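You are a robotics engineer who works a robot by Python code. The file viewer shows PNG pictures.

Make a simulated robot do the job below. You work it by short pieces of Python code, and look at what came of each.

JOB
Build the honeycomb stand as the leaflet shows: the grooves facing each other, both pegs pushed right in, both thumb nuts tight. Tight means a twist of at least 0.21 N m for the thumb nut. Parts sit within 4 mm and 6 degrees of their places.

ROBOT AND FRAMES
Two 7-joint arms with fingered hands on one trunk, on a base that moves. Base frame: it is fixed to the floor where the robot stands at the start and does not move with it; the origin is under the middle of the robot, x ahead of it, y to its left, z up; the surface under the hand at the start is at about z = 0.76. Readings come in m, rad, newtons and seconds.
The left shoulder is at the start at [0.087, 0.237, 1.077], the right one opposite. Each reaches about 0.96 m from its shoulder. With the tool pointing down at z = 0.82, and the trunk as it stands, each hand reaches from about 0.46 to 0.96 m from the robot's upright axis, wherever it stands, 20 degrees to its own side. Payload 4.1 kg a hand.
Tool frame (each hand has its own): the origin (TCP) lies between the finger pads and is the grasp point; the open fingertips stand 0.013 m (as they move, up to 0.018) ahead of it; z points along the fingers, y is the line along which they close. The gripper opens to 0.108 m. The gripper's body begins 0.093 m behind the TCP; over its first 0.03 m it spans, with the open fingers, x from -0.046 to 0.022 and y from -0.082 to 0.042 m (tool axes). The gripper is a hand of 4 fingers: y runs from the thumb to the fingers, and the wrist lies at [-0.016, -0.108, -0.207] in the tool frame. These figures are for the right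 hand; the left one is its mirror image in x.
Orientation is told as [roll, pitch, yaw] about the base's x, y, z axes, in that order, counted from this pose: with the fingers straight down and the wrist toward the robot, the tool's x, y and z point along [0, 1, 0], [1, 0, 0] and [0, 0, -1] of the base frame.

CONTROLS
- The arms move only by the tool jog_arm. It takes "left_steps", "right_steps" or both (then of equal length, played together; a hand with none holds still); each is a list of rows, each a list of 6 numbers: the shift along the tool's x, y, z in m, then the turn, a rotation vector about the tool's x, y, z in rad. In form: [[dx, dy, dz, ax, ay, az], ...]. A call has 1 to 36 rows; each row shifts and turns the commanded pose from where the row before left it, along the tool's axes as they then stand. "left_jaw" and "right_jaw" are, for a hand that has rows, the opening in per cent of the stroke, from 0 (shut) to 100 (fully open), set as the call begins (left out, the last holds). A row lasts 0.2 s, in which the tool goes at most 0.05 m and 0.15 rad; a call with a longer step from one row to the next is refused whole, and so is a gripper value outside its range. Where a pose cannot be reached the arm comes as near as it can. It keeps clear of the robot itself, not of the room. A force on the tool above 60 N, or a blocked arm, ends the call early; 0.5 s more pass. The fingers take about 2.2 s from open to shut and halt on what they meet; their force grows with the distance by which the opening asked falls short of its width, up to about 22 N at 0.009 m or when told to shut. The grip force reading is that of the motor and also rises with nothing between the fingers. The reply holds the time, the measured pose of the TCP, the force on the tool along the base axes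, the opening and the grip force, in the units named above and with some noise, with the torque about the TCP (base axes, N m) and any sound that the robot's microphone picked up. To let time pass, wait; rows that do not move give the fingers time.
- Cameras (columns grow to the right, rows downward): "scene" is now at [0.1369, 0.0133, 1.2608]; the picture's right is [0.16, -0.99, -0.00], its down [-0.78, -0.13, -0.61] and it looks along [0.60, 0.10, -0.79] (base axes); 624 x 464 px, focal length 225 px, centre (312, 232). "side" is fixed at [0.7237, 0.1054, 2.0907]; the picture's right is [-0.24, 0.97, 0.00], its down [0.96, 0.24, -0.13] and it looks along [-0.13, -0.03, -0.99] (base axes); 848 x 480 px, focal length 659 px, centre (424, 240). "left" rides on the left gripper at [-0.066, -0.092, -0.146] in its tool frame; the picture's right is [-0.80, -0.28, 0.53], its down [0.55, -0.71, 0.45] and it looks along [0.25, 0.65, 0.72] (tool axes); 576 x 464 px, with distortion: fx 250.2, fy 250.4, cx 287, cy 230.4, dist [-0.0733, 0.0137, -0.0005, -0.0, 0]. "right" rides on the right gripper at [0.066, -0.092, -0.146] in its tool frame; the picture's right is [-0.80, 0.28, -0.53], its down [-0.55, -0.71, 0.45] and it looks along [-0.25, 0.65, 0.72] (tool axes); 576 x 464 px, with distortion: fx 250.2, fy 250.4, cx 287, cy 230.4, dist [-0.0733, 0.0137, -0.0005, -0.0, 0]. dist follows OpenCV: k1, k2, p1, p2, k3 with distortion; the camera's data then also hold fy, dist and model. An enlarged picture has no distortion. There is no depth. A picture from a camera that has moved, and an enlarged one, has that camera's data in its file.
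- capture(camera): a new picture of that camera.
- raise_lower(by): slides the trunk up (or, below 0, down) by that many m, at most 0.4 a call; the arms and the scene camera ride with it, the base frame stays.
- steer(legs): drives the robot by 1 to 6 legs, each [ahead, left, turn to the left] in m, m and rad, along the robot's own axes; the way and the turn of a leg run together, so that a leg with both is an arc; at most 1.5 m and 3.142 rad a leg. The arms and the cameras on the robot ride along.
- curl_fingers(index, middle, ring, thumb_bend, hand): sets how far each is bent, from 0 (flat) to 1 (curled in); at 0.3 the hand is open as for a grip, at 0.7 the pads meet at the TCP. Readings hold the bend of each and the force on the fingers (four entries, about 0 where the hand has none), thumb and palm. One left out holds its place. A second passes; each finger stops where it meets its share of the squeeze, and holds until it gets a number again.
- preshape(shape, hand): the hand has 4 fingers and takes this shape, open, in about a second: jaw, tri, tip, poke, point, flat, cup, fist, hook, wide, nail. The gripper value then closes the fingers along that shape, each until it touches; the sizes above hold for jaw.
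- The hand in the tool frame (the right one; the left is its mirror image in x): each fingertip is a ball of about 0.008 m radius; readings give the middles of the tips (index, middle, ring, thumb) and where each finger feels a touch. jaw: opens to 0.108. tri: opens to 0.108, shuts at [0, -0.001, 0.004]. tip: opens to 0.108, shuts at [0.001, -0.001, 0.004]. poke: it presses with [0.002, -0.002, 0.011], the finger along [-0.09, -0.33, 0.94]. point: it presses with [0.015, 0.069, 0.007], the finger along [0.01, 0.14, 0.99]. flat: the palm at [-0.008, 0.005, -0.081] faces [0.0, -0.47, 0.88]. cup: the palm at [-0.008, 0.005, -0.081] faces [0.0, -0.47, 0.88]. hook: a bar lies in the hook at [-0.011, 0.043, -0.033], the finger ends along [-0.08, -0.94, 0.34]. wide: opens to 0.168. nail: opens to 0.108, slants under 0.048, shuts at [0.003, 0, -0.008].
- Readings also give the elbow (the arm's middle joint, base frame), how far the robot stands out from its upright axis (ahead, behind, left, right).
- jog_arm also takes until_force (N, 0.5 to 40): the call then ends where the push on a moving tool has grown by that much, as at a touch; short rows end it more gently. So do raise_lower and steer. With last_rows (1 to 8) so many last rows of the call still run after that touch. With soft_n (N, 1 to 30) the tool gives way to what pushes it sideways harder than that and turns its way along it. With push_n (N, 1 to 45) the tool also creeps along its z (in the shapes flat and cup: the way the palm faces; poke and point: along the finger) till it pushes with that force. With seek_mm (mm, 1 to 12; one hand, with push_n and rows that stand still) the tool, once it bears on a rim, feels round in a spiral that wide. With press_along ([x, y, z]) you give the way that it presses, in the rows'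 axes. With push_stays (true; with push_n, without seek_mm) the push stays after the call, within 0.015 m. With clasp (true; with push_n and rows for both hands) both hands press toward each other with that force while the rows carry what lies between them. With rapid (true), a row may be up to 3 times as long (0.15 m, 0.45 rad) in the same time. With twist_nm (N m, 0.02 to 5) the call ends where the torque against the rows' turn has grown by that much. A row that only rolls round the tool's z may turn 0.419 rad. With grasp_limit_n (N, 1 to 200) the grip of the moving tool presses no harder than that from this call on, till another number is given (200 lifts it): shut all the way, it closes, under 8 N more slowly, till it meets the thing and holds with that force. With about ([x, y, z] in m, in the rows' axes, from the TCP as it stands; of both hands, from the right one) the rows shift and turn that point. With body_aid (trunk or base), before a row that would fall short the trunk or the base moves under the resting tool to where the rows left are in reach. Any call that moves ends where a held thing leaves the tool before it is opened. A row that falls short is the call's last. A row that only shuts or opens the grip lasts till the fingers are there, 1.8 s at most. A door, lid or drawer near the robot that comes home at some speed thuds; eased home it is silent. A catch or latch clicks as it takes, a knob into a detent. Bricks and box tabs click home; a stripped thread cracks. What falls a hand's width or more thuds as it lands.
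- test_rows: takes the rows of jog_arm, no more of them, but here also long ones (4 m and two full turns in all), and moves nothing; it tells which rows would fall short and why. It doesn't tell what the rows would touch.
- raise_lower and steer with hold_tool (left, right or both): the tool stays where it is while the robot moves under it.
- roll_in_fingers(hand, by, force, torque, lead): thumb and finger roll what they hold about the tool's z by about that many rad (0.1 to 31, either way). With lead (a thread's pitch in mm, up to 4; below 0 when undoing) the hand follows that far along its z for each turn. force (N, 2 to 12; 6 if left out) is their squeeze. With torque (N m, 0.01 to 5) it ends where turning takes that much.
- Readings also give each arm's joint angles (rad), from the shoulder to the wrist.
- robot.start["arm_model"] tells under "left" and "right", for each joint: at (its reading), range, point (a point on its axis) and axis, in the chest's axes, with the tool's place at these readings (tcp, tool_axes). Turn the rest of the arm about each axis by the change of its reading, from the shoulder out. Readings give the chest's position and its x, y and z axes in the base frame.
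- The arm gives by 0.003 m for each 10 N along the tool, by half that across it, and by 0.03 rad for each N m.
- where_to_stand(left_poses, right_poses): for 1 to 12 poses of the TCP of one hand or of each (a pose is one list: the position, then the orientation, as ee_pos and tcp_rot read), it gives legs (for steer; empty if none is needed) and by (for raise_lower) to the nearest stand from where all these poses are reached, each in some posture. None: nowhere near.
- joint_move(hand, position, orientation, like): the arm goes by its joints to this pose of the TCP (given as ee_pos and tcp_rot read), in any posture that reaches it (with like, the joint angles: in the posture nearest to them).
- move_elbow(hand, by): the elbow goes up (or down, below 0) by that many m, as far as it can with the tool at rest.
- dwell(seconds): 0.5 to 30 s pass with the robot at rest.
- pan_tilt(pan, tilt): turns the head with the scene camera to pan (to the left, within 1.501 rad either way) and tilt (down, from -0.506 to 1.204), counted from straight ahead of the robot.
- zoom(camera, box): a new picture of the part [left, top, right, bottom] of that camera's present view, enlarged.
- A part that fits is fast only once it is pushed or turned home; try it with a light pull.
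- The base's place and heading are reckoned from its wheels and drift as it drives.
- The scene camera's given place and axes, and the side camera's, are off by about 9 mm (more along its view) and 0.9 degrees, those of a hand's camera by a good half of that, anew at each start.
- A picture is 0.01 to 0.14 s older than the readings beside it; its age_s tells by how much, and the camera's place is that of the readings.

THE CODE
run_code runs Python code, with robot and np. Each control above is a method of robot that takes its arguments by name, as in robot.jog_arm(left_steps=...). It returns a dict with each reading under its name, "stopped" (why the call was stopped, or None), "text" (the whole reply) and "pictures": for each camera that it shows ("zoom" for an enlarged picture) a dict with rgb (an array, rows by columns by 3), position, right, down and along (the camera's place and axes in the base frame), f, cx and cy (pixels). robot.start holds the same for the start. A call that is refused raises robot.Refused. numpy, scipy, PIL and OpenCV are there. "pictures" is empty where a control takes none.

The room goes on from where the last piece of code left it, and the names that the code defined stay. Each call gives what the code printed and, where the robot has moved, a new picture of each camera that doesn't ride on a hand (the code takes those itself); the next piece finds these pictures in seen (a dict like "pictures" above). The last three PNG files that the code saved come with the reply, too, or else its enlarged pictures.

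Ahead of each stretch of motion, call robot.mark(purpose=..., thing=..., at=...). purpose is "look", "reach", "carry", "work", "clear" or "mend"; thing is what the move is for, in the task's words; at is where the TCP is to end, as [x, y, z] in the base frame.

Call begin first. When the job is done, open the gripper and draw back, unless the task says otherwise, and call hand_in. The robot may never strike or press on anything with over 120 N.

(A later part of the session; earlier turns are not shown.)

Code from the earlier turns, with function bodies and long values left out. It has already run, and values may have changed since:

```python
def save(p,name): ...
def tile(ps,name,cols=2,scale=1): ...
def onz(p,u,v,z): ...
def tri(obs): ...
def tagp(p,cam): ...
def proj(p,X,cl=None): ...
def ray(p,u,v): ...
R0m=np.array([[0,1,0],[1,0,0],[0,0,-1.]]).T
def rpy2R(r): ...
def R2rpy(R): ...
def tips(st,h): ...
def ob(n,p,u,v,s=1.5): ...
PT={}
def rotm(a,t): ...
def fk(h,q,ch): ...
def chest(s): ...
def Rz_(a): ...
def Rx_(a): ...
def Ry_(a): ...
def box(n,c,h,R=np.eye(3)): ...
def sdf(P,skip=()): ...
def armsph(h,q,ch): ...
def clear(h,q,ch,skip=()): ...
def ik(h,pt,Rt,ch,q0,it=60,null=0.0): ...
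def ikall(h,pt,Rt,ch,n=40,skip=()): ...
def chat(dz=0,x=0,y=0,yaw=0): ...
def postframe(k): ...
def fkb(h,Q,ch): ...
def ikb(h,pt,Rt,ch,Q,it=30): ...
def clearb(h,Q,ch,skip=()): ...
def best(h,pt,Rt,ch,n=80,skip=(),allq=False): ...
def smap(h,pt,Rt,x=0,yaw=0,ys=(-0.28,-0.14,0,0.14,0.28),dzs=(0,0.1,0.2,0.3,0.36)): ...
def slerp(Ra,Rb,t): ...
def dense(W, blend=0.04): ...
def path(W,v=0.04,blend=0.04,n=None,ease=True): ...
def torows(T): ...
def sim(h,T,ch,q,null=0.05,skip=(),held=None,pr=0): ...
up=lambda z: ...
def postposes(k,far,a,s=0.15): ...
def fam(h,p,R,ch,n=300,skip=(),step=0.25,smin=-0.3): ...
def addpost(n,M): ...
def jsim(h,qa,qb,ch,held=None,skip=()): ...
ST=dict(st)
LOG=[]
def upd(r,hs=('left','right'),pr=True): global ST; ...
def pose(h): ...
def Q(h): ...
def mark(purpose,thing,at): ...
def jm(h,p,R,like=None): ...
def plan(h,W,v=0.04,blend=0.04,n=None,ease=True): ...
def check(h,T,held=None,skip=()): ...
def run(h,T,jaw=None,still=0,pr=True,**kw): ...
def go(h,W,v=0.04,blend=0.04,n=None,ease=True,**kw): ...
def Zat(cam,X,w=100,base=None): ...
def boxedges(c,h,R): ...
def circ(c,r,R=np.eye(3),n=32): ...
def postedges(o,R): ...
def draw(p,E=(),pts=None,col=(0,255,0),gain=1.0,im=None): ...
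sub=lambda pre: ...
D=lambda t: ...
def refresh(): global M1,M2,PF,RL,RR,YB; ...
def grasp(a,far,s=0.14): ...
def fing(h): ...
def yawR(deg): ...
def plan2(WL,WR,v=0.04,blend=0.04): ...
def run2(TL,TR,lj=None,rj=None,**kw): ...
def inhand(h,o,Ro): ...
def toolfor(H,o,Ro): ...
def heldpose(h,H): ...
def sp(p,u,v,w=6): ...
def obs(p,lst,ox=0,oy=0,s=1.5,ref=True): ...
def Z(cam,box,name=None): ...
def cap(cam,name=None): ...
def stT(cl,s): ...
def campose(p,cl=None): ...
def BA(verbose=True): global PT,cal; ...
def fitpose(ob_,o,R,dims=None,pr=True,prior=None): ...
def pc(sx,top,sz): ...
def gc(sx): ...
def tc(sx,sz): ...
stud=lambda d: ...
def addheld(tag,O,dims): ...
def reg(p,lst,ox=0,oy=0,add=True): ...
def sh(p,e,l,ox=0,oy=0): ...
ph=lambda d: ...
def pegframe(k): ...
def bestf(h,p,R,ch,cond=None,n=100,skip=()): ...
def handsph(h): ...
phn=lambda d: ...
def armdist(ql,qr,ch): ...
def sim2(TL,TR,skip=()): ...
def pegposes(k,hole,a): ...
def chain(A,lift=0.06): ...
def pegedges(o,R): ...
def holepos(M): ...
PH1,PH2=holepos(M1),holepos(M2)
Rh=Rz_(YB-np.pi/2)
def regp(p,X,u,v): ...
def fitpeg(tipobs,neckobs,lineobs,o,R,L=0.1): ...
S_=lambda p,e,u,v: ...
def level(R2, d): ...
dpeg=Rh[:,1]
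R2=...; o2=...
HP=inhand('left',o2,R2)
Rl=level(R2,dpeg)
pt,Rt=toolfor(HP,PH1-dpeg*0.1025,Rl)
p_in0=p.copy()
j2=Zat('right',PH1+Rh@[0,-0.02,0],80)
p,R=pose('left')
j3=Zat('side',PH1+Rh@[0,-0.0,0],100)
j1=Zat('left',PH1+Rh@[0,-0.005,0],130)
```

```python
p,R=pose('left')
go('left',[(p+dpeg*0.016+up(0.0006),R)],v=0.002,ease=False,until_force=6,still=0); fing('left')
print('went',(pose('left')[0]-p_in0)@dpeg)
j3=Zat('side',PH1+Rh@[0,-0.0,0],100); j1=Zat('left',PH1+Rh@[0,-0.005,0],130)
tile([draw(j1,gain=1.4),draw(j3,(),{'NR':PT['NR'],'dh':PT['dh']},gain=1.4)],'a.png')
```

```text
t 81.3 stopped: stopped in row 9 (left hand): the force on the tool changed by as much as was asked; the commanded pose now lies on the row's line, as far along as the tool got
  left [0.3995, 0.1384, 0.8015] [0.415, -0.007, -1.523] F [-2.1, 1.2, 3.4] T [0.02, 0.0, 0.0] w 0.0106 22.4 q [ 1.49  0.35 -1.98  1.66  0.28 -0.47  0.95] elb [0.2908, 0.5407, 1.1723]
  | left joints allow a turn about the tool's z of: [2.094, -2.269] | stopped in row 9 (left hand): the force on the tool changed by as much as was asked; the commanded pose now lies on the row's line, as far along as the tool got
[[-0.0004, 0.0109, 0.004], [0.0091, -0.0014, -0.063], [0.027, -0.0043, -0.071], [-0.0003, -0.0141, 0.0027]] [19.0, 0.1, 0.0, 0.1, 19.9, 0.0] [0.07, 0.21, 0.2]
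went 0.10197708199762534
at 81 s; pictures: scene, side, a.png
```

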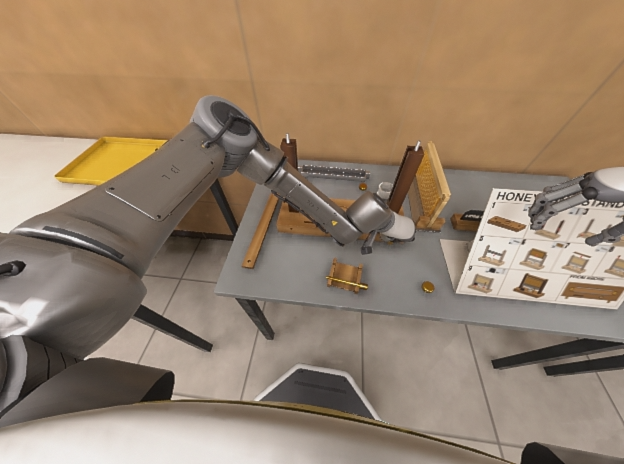

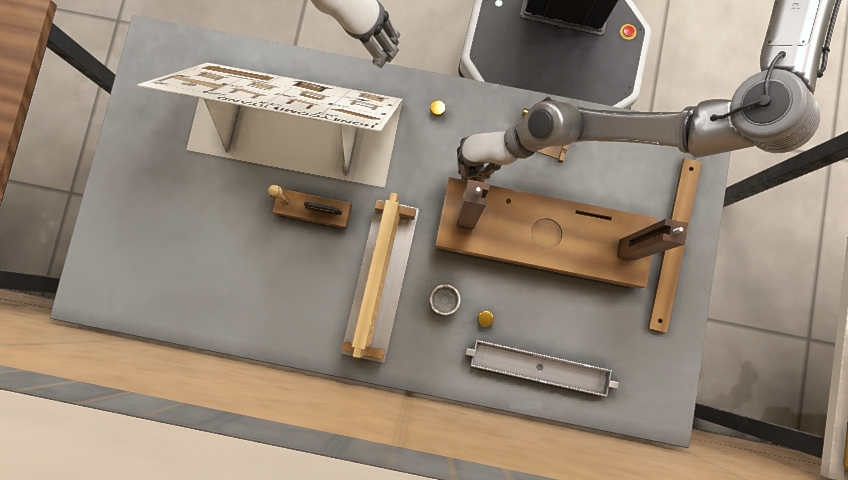

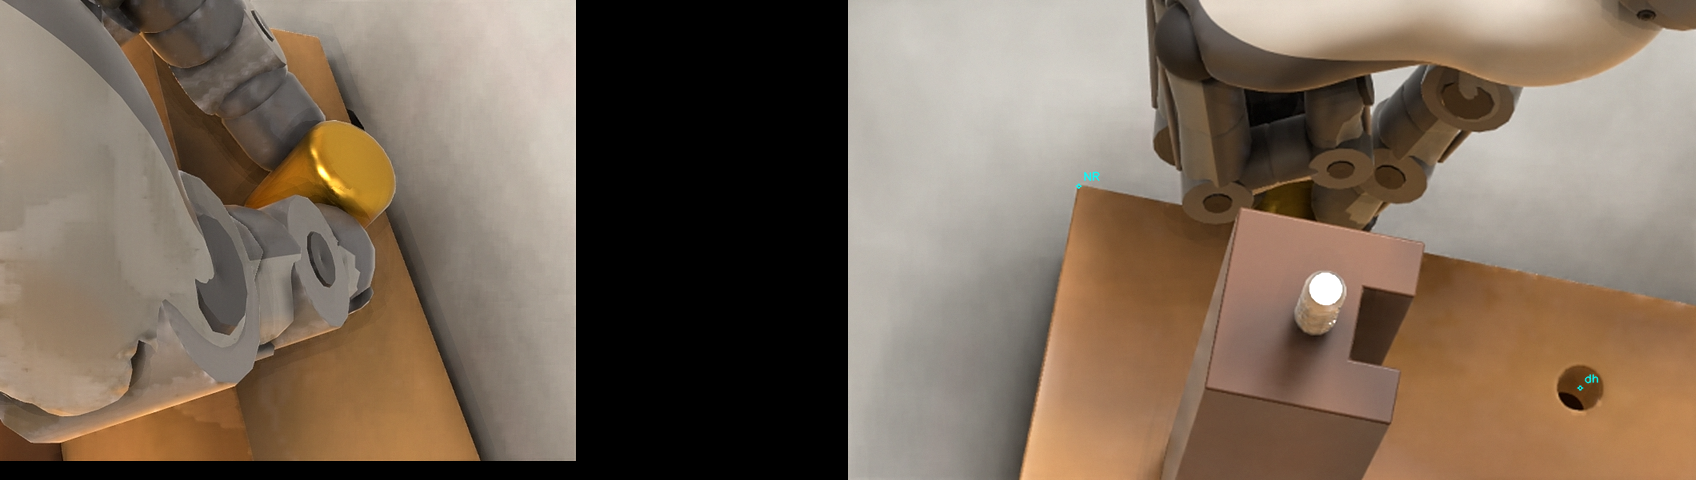

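```python
o,Ro=pegframe('P1'); G=Rx_(0.3)@R0m
pg=o+Ro@(np.array([0,-0.0135,0])-G[:,2]*0.0035); Rg=Ro@G
p,R=pose('left')
mark('clear','peg',p+[-0.03,0,0.06])
run('left',None,jaw=32,still=1)
T=plan('left',[(p+[-0.025,0,0.055],R),(np.array([0.29,0.18,0.865]),slerp(R,Rg,0.65)),(pg+up(0.05),Rg)],v=0.033,blend=0.025); check('left',T,skip=('table','cradle'))
mark('reach','peg',pg)
run('left',T); fing('left')
E=pegedges(o,Ro); E2=pegedges(PH1,Rh); tl=tips(ST,'left')
def pegedges(o,R):
    Rc=R@Rx_(-np.pi/2)
    return circ(o,0.009,Rc,16)+circ(o+R@[0,-0.022,0],0.009,Rc,16)+circ(o+R@[0,0.1,0],0.0025,Rc,8)+[(o+R@[s*0.004,0,0],o+R@[s*0.004,0.093,0]) for s in(-1,1)]
E=pegedges(o,Ro)
tile([draw(Zat('left',o,200),E,D(tl)),draw(Zat('right',o,100),E,D(tl)),draw(Zat('right',PH1,50),gain=1.3),draw(Zat('left',PH1,60),gain=1.3)],'a.png')
```

```text
t 83.0 stopped: None
  left [0.4014, 0.139, 0.7994] [0.415, -0.007, -1.523] F [0.3, -1.1, 1.1] T [0.02, 0.0, -0.01] w 0.0381 0.0 q [ 1.49  0.35 -1.98  1.66  0.28 -0.47  0.95] elb [0.2951, 0.5377, 1.1691]
  | left joints allow a turn about the tool's z of: [2.094, -2.269]
sim {'n': 20, 'bad': [], 'clear': (0.04, 'base', 21, 0), 'margin': 0.07, 'held': (9,)} [ 1.35  0.16 -1.74  2.11  0.75 -1.93  2.09]
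test: every row is in reach
t 87.3 stopped: None
  left [0.2405, 0.2182, 0.8349] [0.296, -0.003, -0.079] F [-0.1, 0.1, 0.7] T [0.04, 0.0, 0.0] w 0.0381 0.0 q [ 1.49  0.16 -1.82  2.14  0.84 -1.83  2.22] elb [0.2839, 0.4685, 1.154]
  | left joints allow a turn about the tool's z of: [1.745, -0.873]
[[0.0001, 0.0259, 0.0046], [0.0088, -0.0045, -0.0511], [0.0272, -0.0081, -0.0603], [0.0019, -0.0264, 0.0028]] [0.1, 0.0, 0.1, 0.0, 0.0, 0.0] [-0.52, 0.28, 1.93]
at 87 s; pictures: scene, side, a.png
```

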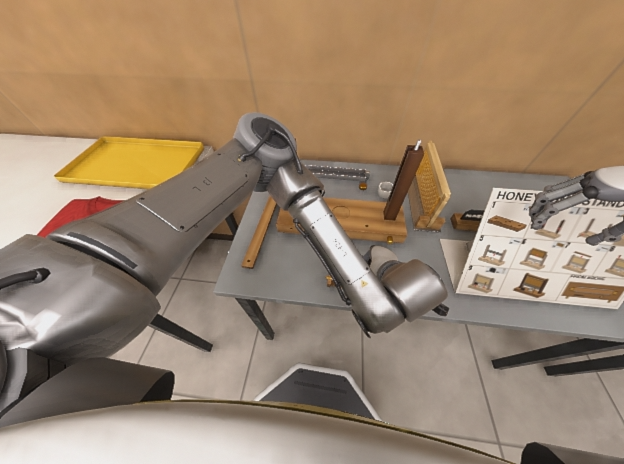

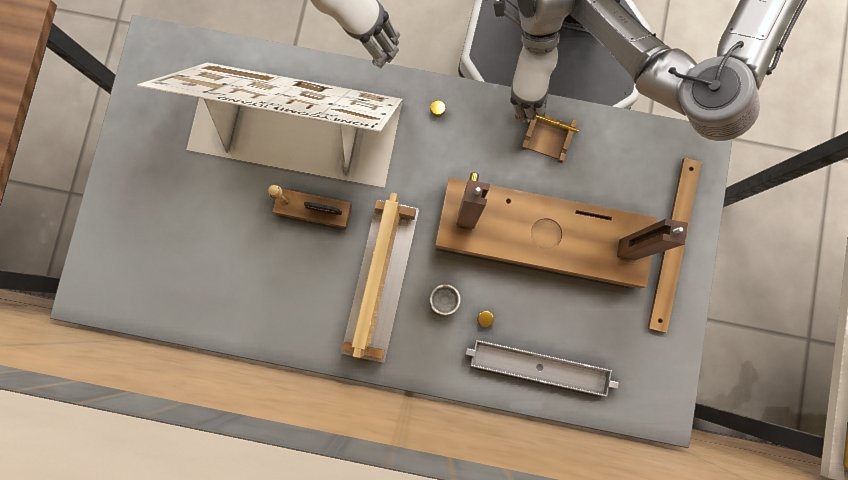

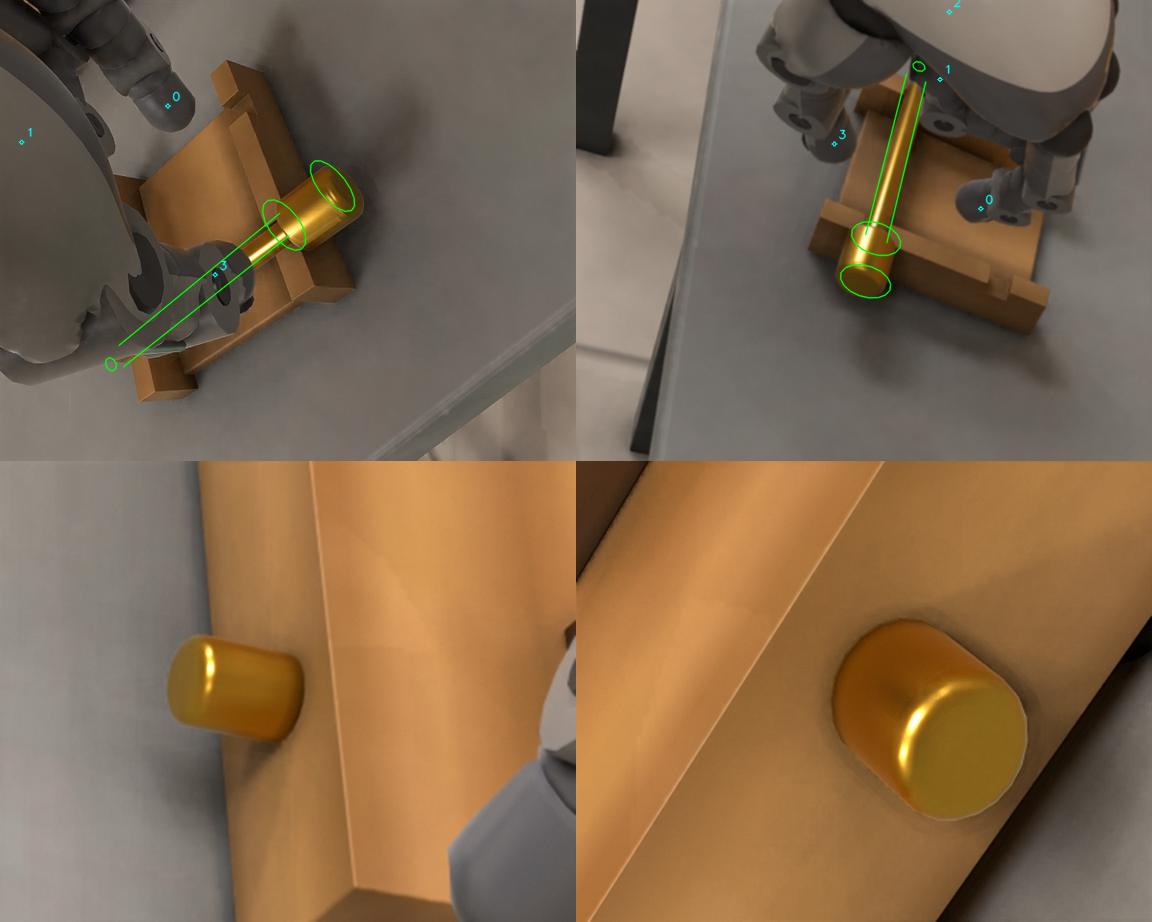

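```python
zr=Zat('right',PH1,50); zl=Zat('left',PH1,60); X,e=tri([(zr,186,683-461),(zl,966-576,748-461)]); print('head end',(X-PH1)@dpeg,e)
o=o+[-0.0015,-0.0015,0]; pg=pg+[-0.0005,-0.0015,0]
go('left',[(pg,Rg)],v=0.02)
run('left',None,jaw=0,still=1); fing('left'); print(tips(ST,'left'))
HP=inhand('left',o,Ro)
p,R=pose('left'); Rd=Ry_(0)@Rh
pt,Rt=toolfor(HP,PH2+Rh@[0,-0.115,0.003],Rh@Rx_(np.radians(6)))
T=plan('left',[(p+up(0.05),R),(np.array([0.26,0.33,0.85]),slerp(R,Rt,0.6)),(pt+up(0.04),Rt),(pt,Rt)],v=0.03,blend=0.025); check('left',T,skip=('table','cradle'))
```

```text
head end -0.023772640931959573 [0.0008, 0.0008]
t 88.7 stopped: None
  left [0.2388, 0.2154, 0.7846] [0.3, 0.001, -0.078] F [0.0, -0.6, 0.6] T [0.01, 0.02, 0.0] w 0.0381 0.1 q [ 1.47  0.09 -1.94  2.05  0.79 -1.74  2.26] elb [0.2757, 0.45, 1.1372]
  | left joints allow a turn about the tool's z of: [1.92, -0.873]
t 90.6 stopped: None
  left [0.2387, 0.2154, 0.7851] [0.3, 0.001, -0.078] F [0.0, -0.4, 0.1] T [0.03, -0.02, 0.01] w 0.0161 22.4 q [ 1.47  0.09 -1.94  2.05  0.79 -1.74  2.26] elb [0.2757, 0.45, 1.1372]
  | left joints allow a turn about the tool's z of: [1.92, -0.873]
[[-0.0018, 0.0135, 0.004], [0.0086, -0.004, -0.0536], [0.0272, -0.0079, -0.0608], [0.0004, -0.0138, 0.0018]] [9.1, 0.0, 0.1, 0.1, 8.9, 0.0] [0.16, -0.04, -0.06]
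[[0.2521 0.2138 0.7807]
 [0.2342 0.2081 0.8389]
 [0.2315 0.224  0.8512]
 [0.225  0.2174 0.7835]]
sim {'n': 22, 'bad': [], 'clear': (0.07, 'body', 14, 1), 'margin': 0.08, 'held': (9,)} [ 1.47  1.07 -2.38  2.12 -0.79 -0.39  1.55]
test: every row is in reach
at 91 s; pictures: scene, side, 302_zoom.png, 304_zoom.png
```

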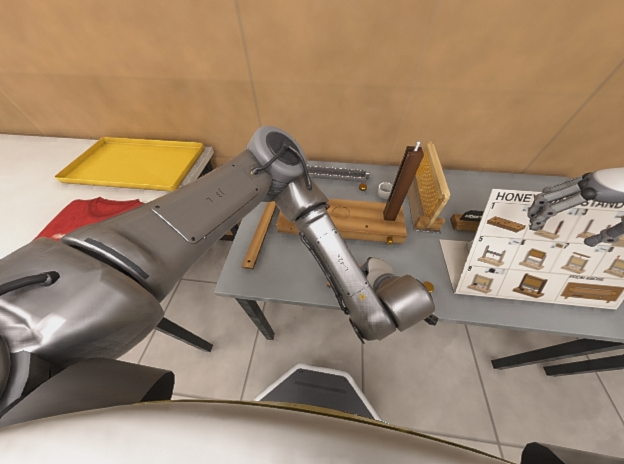

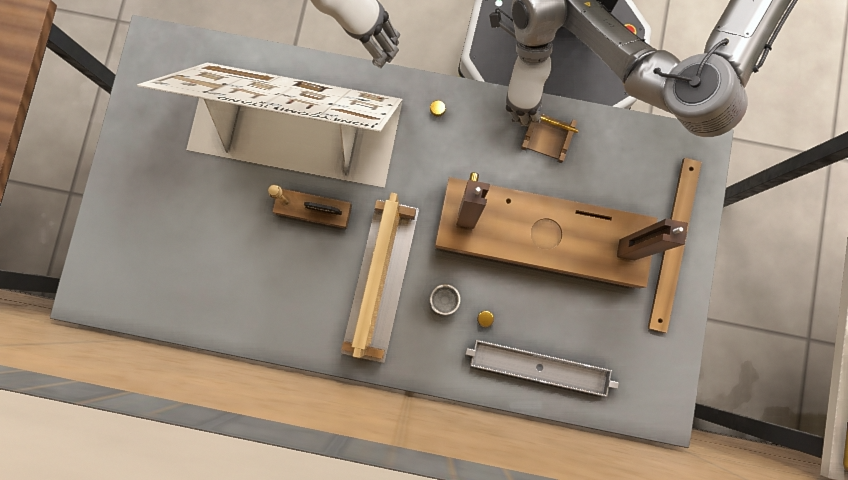

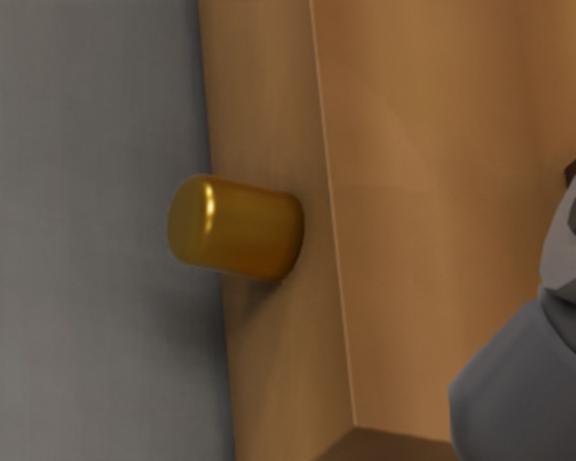

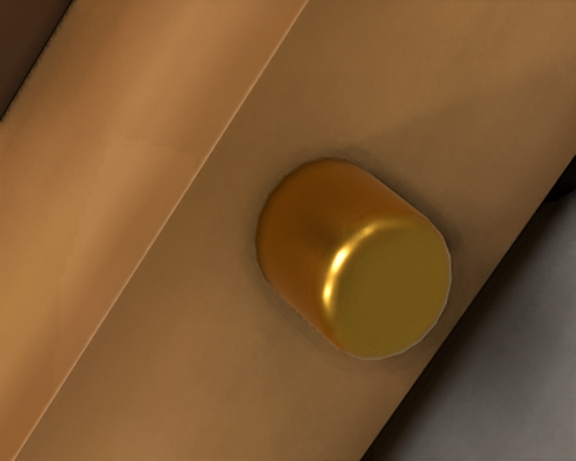

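```python
mark('carry','peg',pt)
run('left',T); fing('left')
o_,R_=heldpose('left',HP)
j2=Zat('right',PH2+Rh@[0,-0.05,0],70); j3=Zat('side',PH2+Rh@[0,-0.05,0],160); j1=Zat('left',PH2+Rh@[0,-0.01,0],96); j4=Zat('scene',PH2+Rh@[0,-0.04,0],80)
tile([draw(j1,gain=1.4),draw(j2,gain=1.4),draw(j3,gain=1.4),draw(j4,gain=1.4)],'a.png')
```

```text
t 93.1 stopped: stopped in row 10 (left hand): the held thing left the tool; the commanded pose is now the measured one
  left [0.2513, 0.2842, 0.8483] [0.349, -0.02, -0.623] F [0.5, -0.1, 0.5] T [-0.02, -0.02, 0.0] w 0.0027 0.0 q [ 1.64  0.39 -2.14  2.38  0.39 -1.5   1.95] elb [0.2943, 0.5398, 1.2285]
  | left joints allow a turn about the tool's z of: [2.618, -1.047] | stopped in row 10 (left hand): the held thing left the tool; the commanded pose is now the measured one
[[-0.001, 0.0111, 0.0048], [0.0105, -0.0038, -0.052], [0.0271, -0.0076, -0.0606], [-0.0007, -0.0087, 0.0029]] [0.1, 0.1, 0.0, 0.0, 0.1, 0.1] [0.16, -0.04, -0.06]
at 93 s; pictures: scene, side, a.png
```

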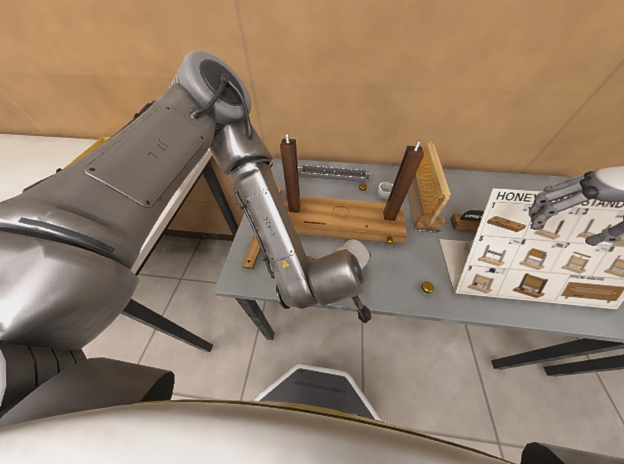

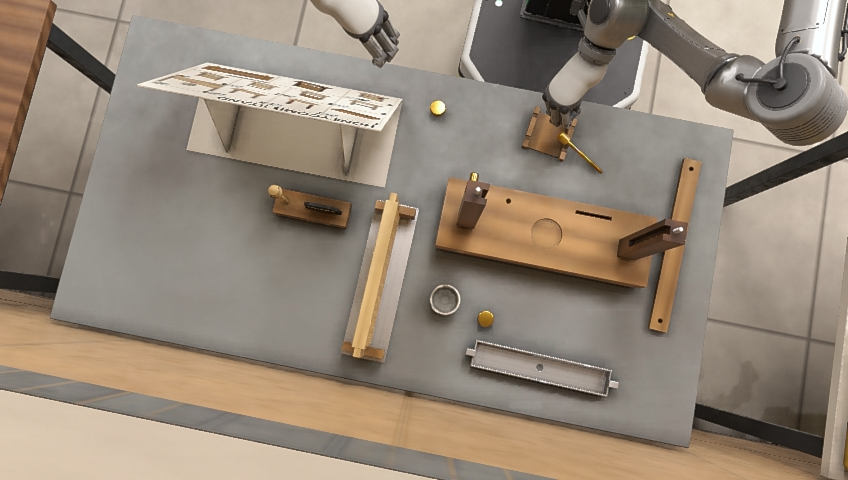

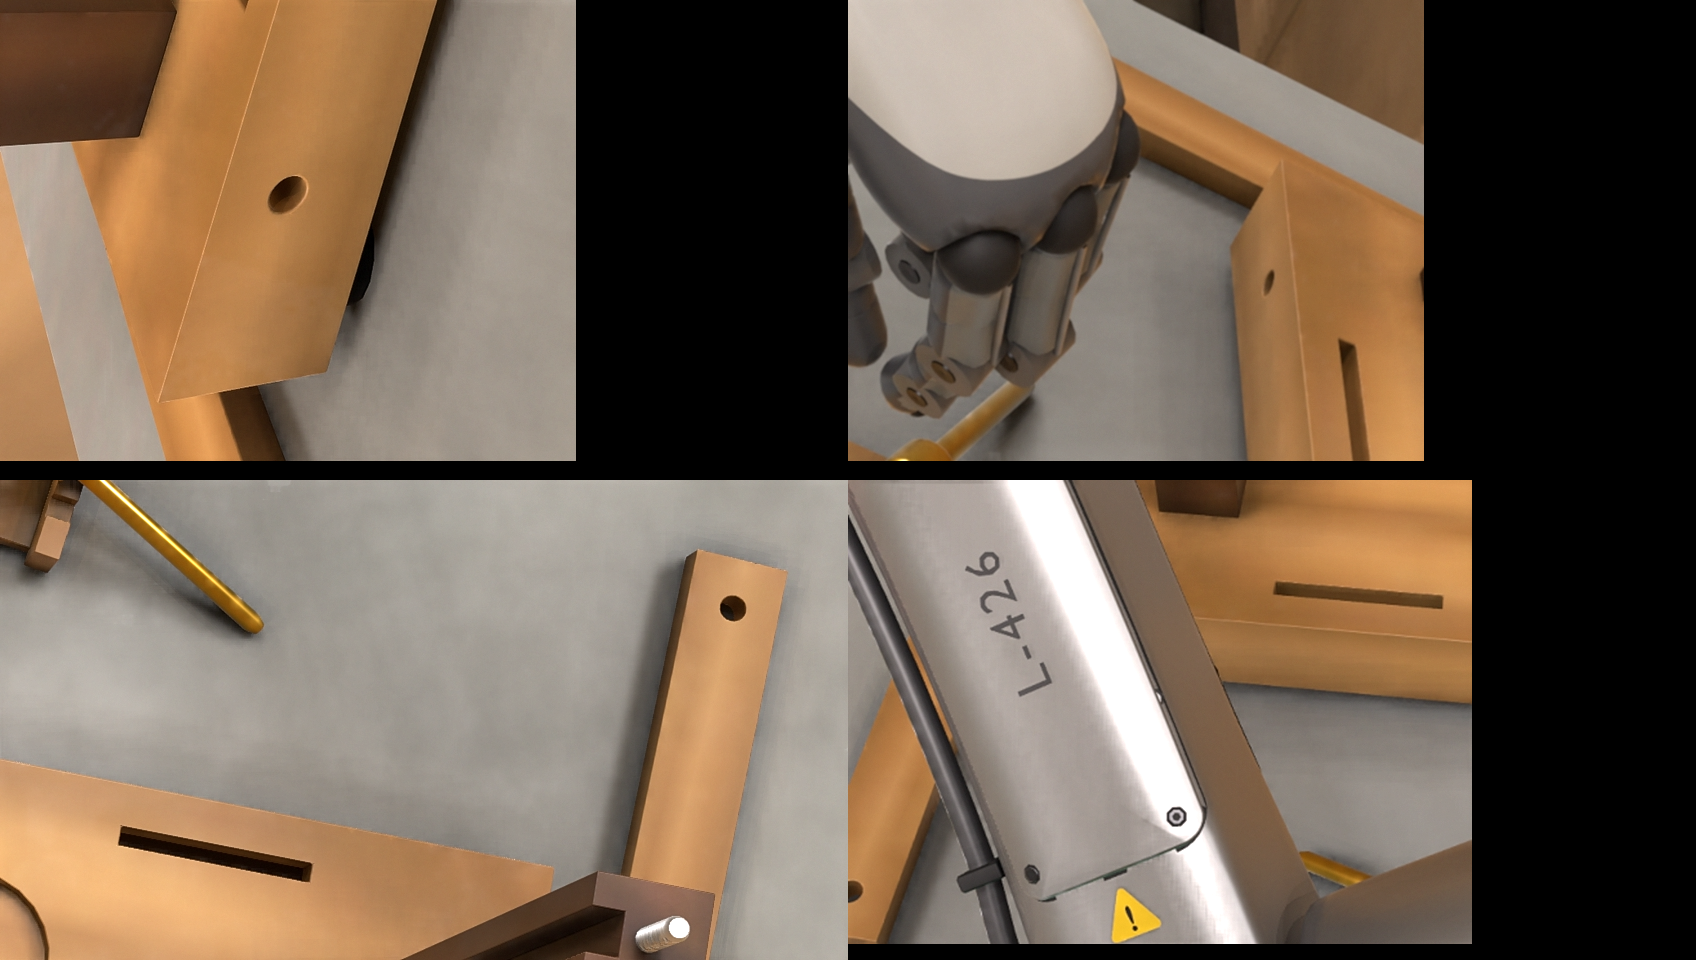

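```python
print(LOG[-1]['text'][-400:])
Xc=np.array([0.31,0.345,0.775])
j3=Zat('side',Xc+[-0.01,-0.02,0],110); j2=Zat('right',Xc+[-0.01,-0.03,0],70); j1=Zat('left',Xc+[-0.01,-0.02,0],260); j0=cap('left')
tile([draw(j1,gain=1.3),draw(j2,gain=1.3),draw(j3,(),{k:PT[k] for k in('cr1','cr2','cr3')},gain=1.3),draw(j0)],'a.png')
```

```text
.047]
trunk travel left (down, up): [-0.703, 0.237]
robot x, y, heading: [-0.1813, 0.3057, 0.003]
stands out: [0.551, 0.289, 0.315, 0.678]
chest position: [-0.1774, 0.3008, 1.1953]
chest axes: [[1.0, -0.0017, -0.0033], [0.0018, 1.0, 0.0029], [0.0032, -0.0029, 1.0]]
head pan, tilt: [0.161, 0.913]
stopped in row 10 (left hand): the held thing left the tool; the commanded pose is now the measured one
at 93 s; pictures: a.png
```

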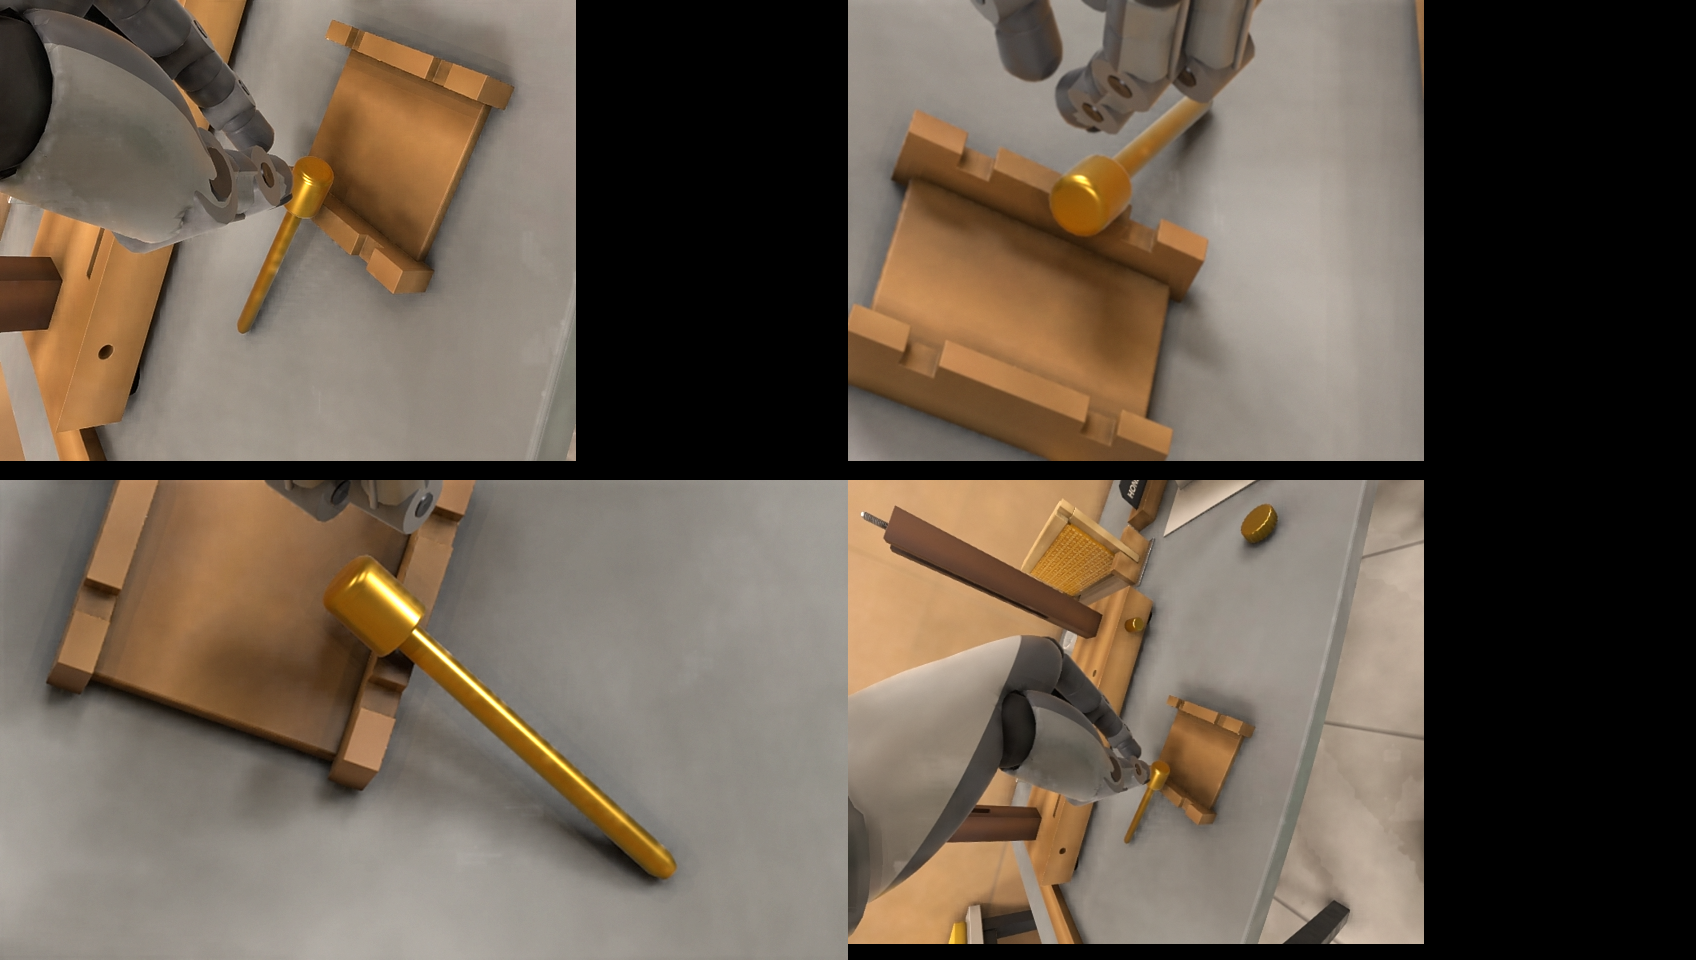

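```python
Xe,e=tri([(j1,313,174),(j2,1078-848,207),(j3,345,581-480)]); Xt,e2=tri([(j1,242,331),(j3,672,874-480)]); print(Xe,e,Xt,e2,np.linalg.norm(Xt-Xe))
print(tri([(j1,313,174),(j3,345,581-480)]),tri([(j1,313,174),(j2,1078-848,207)]))
print('bar corners',tri([(j1,393,293),(j2,915-848,111)]),tri([(j2,1207-848,241),(j3,377,768-480)]),tri([(j1,513,87),(j1,513,87)]) if 0 else '')
j3b=Zat('side',Xc+[-0.01,-0.02,0],110); print(np.abs(j3b['rgb'].astype(int)-j3['rgb']).mean())
save(draw(Zat('left',Xe,110),gain=1.3),'a.png')
```

```text
[0.2731 0.2927 0.7961] [0.0014, 0.0014, 0.0004] [0.3211 0.3989 0.7618] [0.0009, 0.0009] 0.1215187571186987
(array([0.2731, 0.2925, 0.7946]), [0.0004, 0.0004]) (array([0.2724, 0.2923, 0.7969]), [0.0014, 0.0014])
bar corners (array([0.2268, 0.3203, 0.7841]), [0.0018, 0.0018]) (array([0.3172, 0.3133, 0.7837]), [0.0001, 0.0001]) 
0.7979723532494759
at 93 s; pictures: a.png
```

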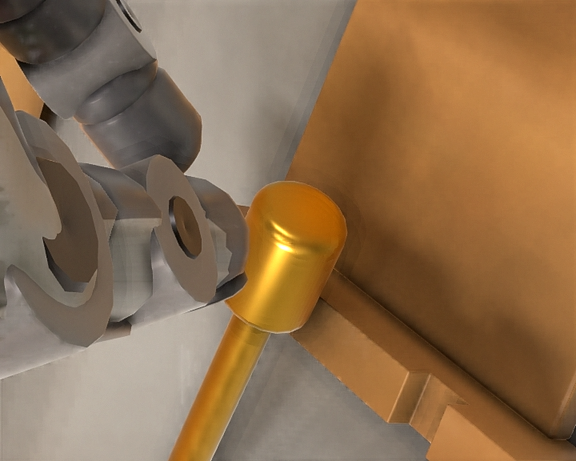

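```python
Xe=np.array([0.2731,0.2925,0.7946]); d=Xt-Xe; d/=np.linalg.norm(d); xx=np.cross(d,[0,0,1.]); xx/=np.linalg.norm(xx)
Ro=np.array([xx,d,np.cross(xx,d)]).T; o=Xe+d*0.022
Rg=Ro@Rx_(0.3)@R0m; pg=Xe+d*0.0105+Rg[:,2]*0.0008
mark('mend','peg',pg)
T=plan('left',[(pg+up(0.035),Rg)],n=5); check('left',T,skip=('table','cradle'))
run('left',T,jaw=29); fing('left')
E=pegedges(o,Ro); tl=tips(ST,'left')
tile([draw(Zat('left',o,170),E,D(tl),gain=1.3),draw(Zat('right',o,60),E,D(tl),gain=1.3)],'a.png')
```

```text
sim {'n': 6, 'bad': [], 'clear': (0.095, 'body', 12, 0), 'margin': 0.14, 'held': (9,)} [ 1.49  0.62 -2.09  2.3   0.27 -1.22  2.06]
test: every row is in reach
t 94.7 stopped: None
  left [0.2767, 0.3038, 0.8244] [0.026, 0.001, -0.42] F [0.0, 0.8, -1.1] T [-0.01, -0.01, 0.0] w 0.0276 0.0 q [ 1.49  0.61 -2.09  2.32  0.27 -1.24  2.06] elb [0.2802, 0.638, 1.1975]
  | left joints allow a turn about the tool's z of: [4.887, -1.222]
[[-0.0002, 0.024, 0.0051], [0.0089, -0.0034, -0.0511], [0.0271, -0.0076, -0.0606], [-0.0001, -0.0241, 0.0031]] [0.0, 0.1, 0.1, 0.0, 0.0, 0.1] [0.16, -0.04, -0.06]
at 95 s; pictures: scene, side, a.png
```

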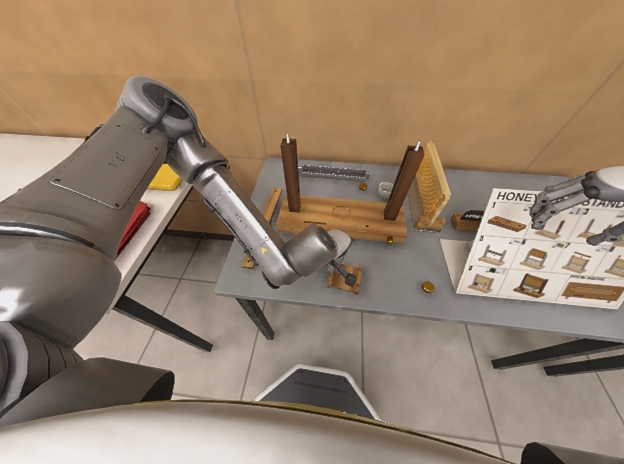

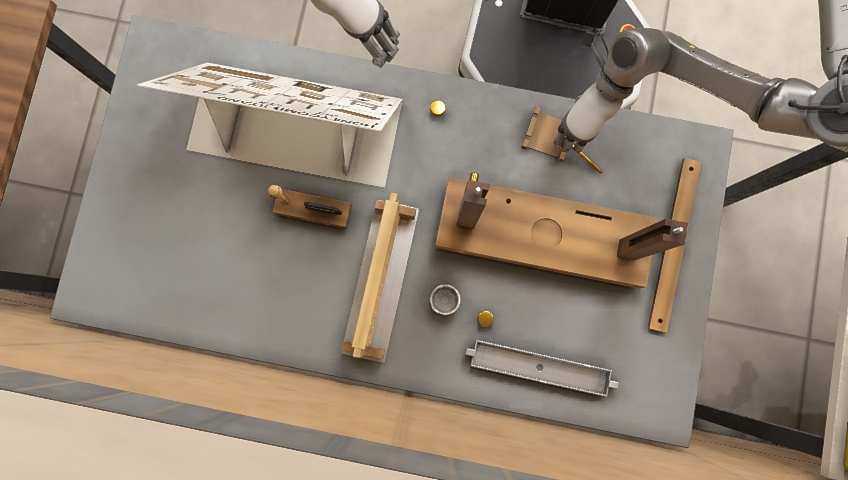

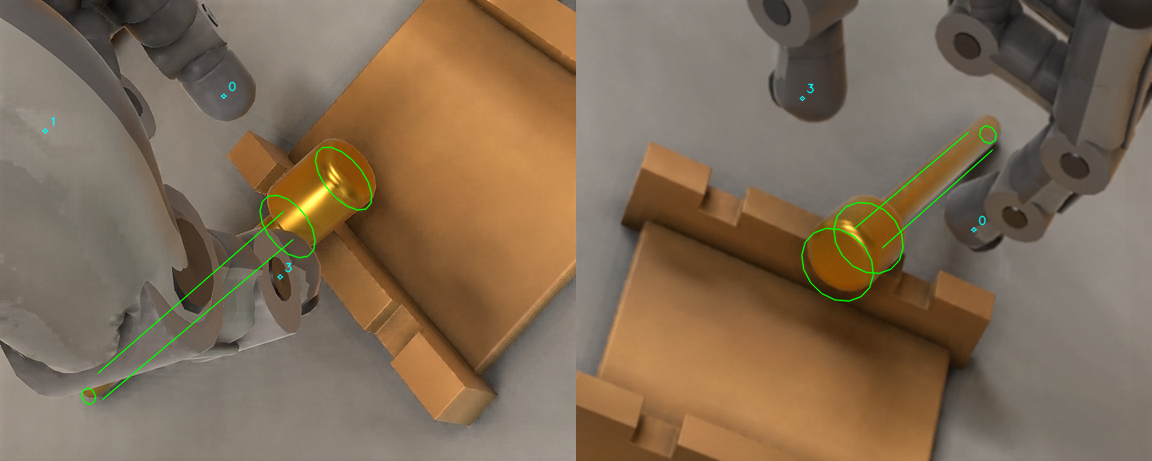

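```python
go('left',[(pg,Rg)],v=0.005,ease=False,until_force=3)
run('left',None,jaw=0,still=1); fing('left')
if ST['left_finger forces'][0]<16: run('left',None,still=2); fing('left')
tl=tips(ST,'left'); print(tl[[0,3]])
tile([draw(Zat('left',o,130),E,D(tl),gain=1.3),draw(Zat('right',o,50),E,D(tl),gain=1.3)],'a.png')
```

```text
t 96.9 stopped: stopped in row 7 (left hand): the force on the tool changed by as much as was asked; the commanded pose now lies on the row's line, as far along as the tool got
  left [0.2782, 0.3002, 0.7944] [0.026, 0.001, -0.42] F [0.0, -0.2, -0.2] T [0.02, 0.02, 0.01] w 0.028 0.1 q [ 1.44  0.58 -2.11  2.26  0.22 -1.23  2.07] elb [0.2814, 0.6355, 1.172]
  | left joints allow a turn about the tool's z of: [5.061, -1.222] | stopped in row 7 (left hand): the force on the tool changed by as much as was asked; the commanded pose now lies on the row's line, as far along as the tool got
t 98.0 stopped: None
  left [0.2782, 0.3004, 0.7944] [0.026, 0.001, -0.42] F [-0.3, 0.9, -0.9] T [0.02, 0.0, 0.02] w 0.0114 22.3 q [ 1.44  0.58 -2.11  2.26  0.22 -1.23  2.07] elb [0.2814, 0.6355, 1.172]
  | left joints allow a turn about the tool's z of: [5.061, -1.222]
[[-0.0024, 0.0101, 0.0044], [0.0093, -0.0039, -0.0531], [0.0278, -0.0079, -0.0625], [0.0001, -0.0156, 0.0036]] [14.8, 0.0, 0.1, 0.0, 15.1, 0.0] [-0.07, 0.08, 0.49]
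t 98.9 stopped: None
  left [0.2782, 0.3003, 0.7942] [0.026, -0.001, -0.42] F [-0.4, 0.1, 0.7] T [-0.02, 0.03, 0.04] w 0.0088 22.2 q [ 1.44  0.58 -2.11  2.26  0.22 -1.23  2.07] elb [0.2814, 0.6355, 1.172]
  | left joints allow a turn about the tool's z of: [5.061, -1.222]
[[-0.0004, 0.0103, 0.0058], [0.009, -0.0035, -0.0607], [0.027, -0.0062, -0.0692], [0.0001, -0.0156, 0.0036]] [21.6, 0.1, 0.1, 0.0, 21.5, 0.0] [-0.08, -0.09, -0.07]
[[0.2875 0.2959 0.7884]
 [0.264  0.3068 0.7906]]
at 99 s; pictures: scene, side, a.png
```

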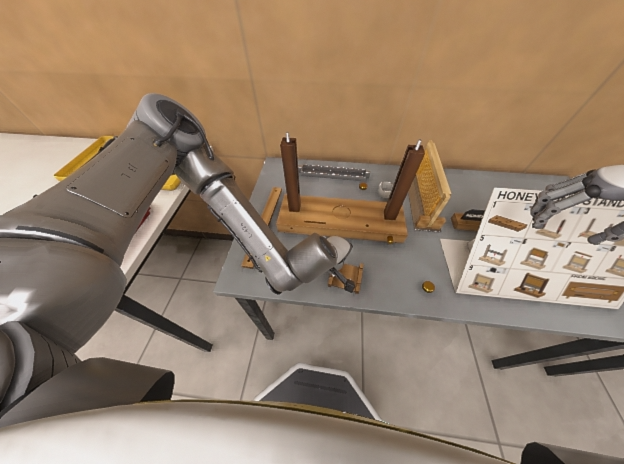

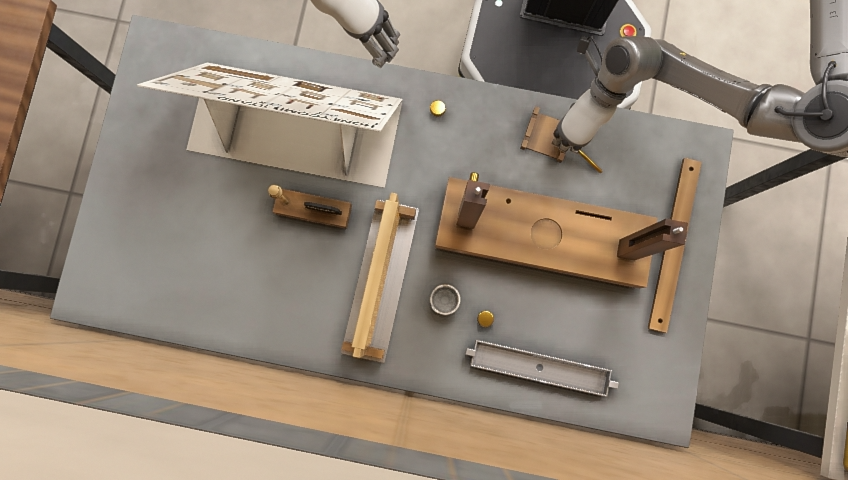

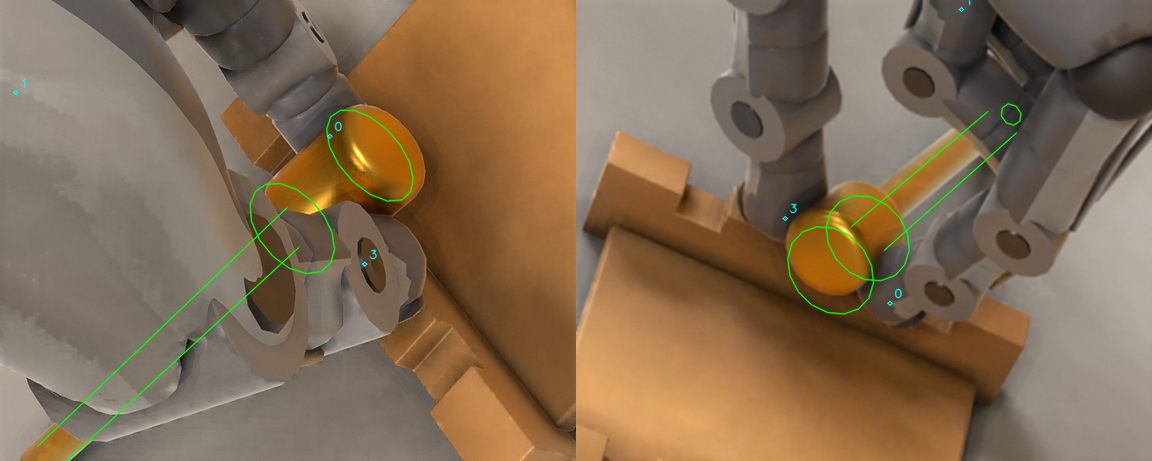

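```python
HP=inhand('left',o+[-0.0015,0,0.001],Ro)
p,R=pose('left')
pt,Rt=toolfor(HP,PH2+Rh@[0,-0.115,0.002],Rh@Rx_(np.radians(4)))
T=plan('left',[(p+up(0.035),R),(np.array([0.277,0.39,0.835]),slerp(R,Rt,0.65)),(pt+up(0.02),Rt),(pt,Rt)],v=0.022,blend=0.02); check('left',T,skip=('table','cradle'))
tipP=np.array([p_+R_@(HP[0]+HP[1][:,1]*0.1) for p_,R_ in T]); print(tipP[:,0].max(),tipP[3:,2].min())
mark('carry','peg',pt)
run('left',T); fing('left')
o_,R_=heldpose('left',HP)
j2=Zat('right',PH2+Rh@[0,-0.05,0],70); j3=Zat('side',PH2+Rh@[0,-0.05,0],160); j1=Zat('left',PH2+Rh@[0,-0.01,0],96); j4=Zat('scene',PH2+Rh@[0,-0.04,0],80)
tile([draw(j1,gain=1.4),draw(j2,gain=1.4),draw(j3,gain=1.4),draw(j4,gain=1.4)],'a.png')
```

```text
sim {'n': 23, 'bad': [], 'clear': (0.097, 'base', 21, 0), 'margin': 0.18, 'held': (9,)} [ 1.43  1.1  -2.31  2.13 -0.67 -0.32  1.42]
test: every row is in reach
0.38636919146787924 0.799354070212885
t 103.8 stopped: None
  left [0.274, 0.457, 0.7962] [0.372, -0.003, -1.537] F [-0.4, 0.3, -0.9] T [0.02, 0.03, 0.01] w 0.0087 22.1 q [ 1.4   1.12 -2.28  2.15 -0.61 -0.32  1.34] elb [0.1813, 0.8092, 1.2249]
  | left joints allow a turn about the tool's z of: [3.491, -2.967]
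[[-0.0004, 0.0103, 0.0058], [0.0083, -0.0039, -0.0633], [0.0269, -0.0051, -0.0709], [0.0005, -0.015, 0.0031]] [21.0, 0.0, 0.0, 0.0, 21.1, 0.1] [-0.08, -0.09, -0.07]
at 104 s; pictures: scene, side, a.png
```

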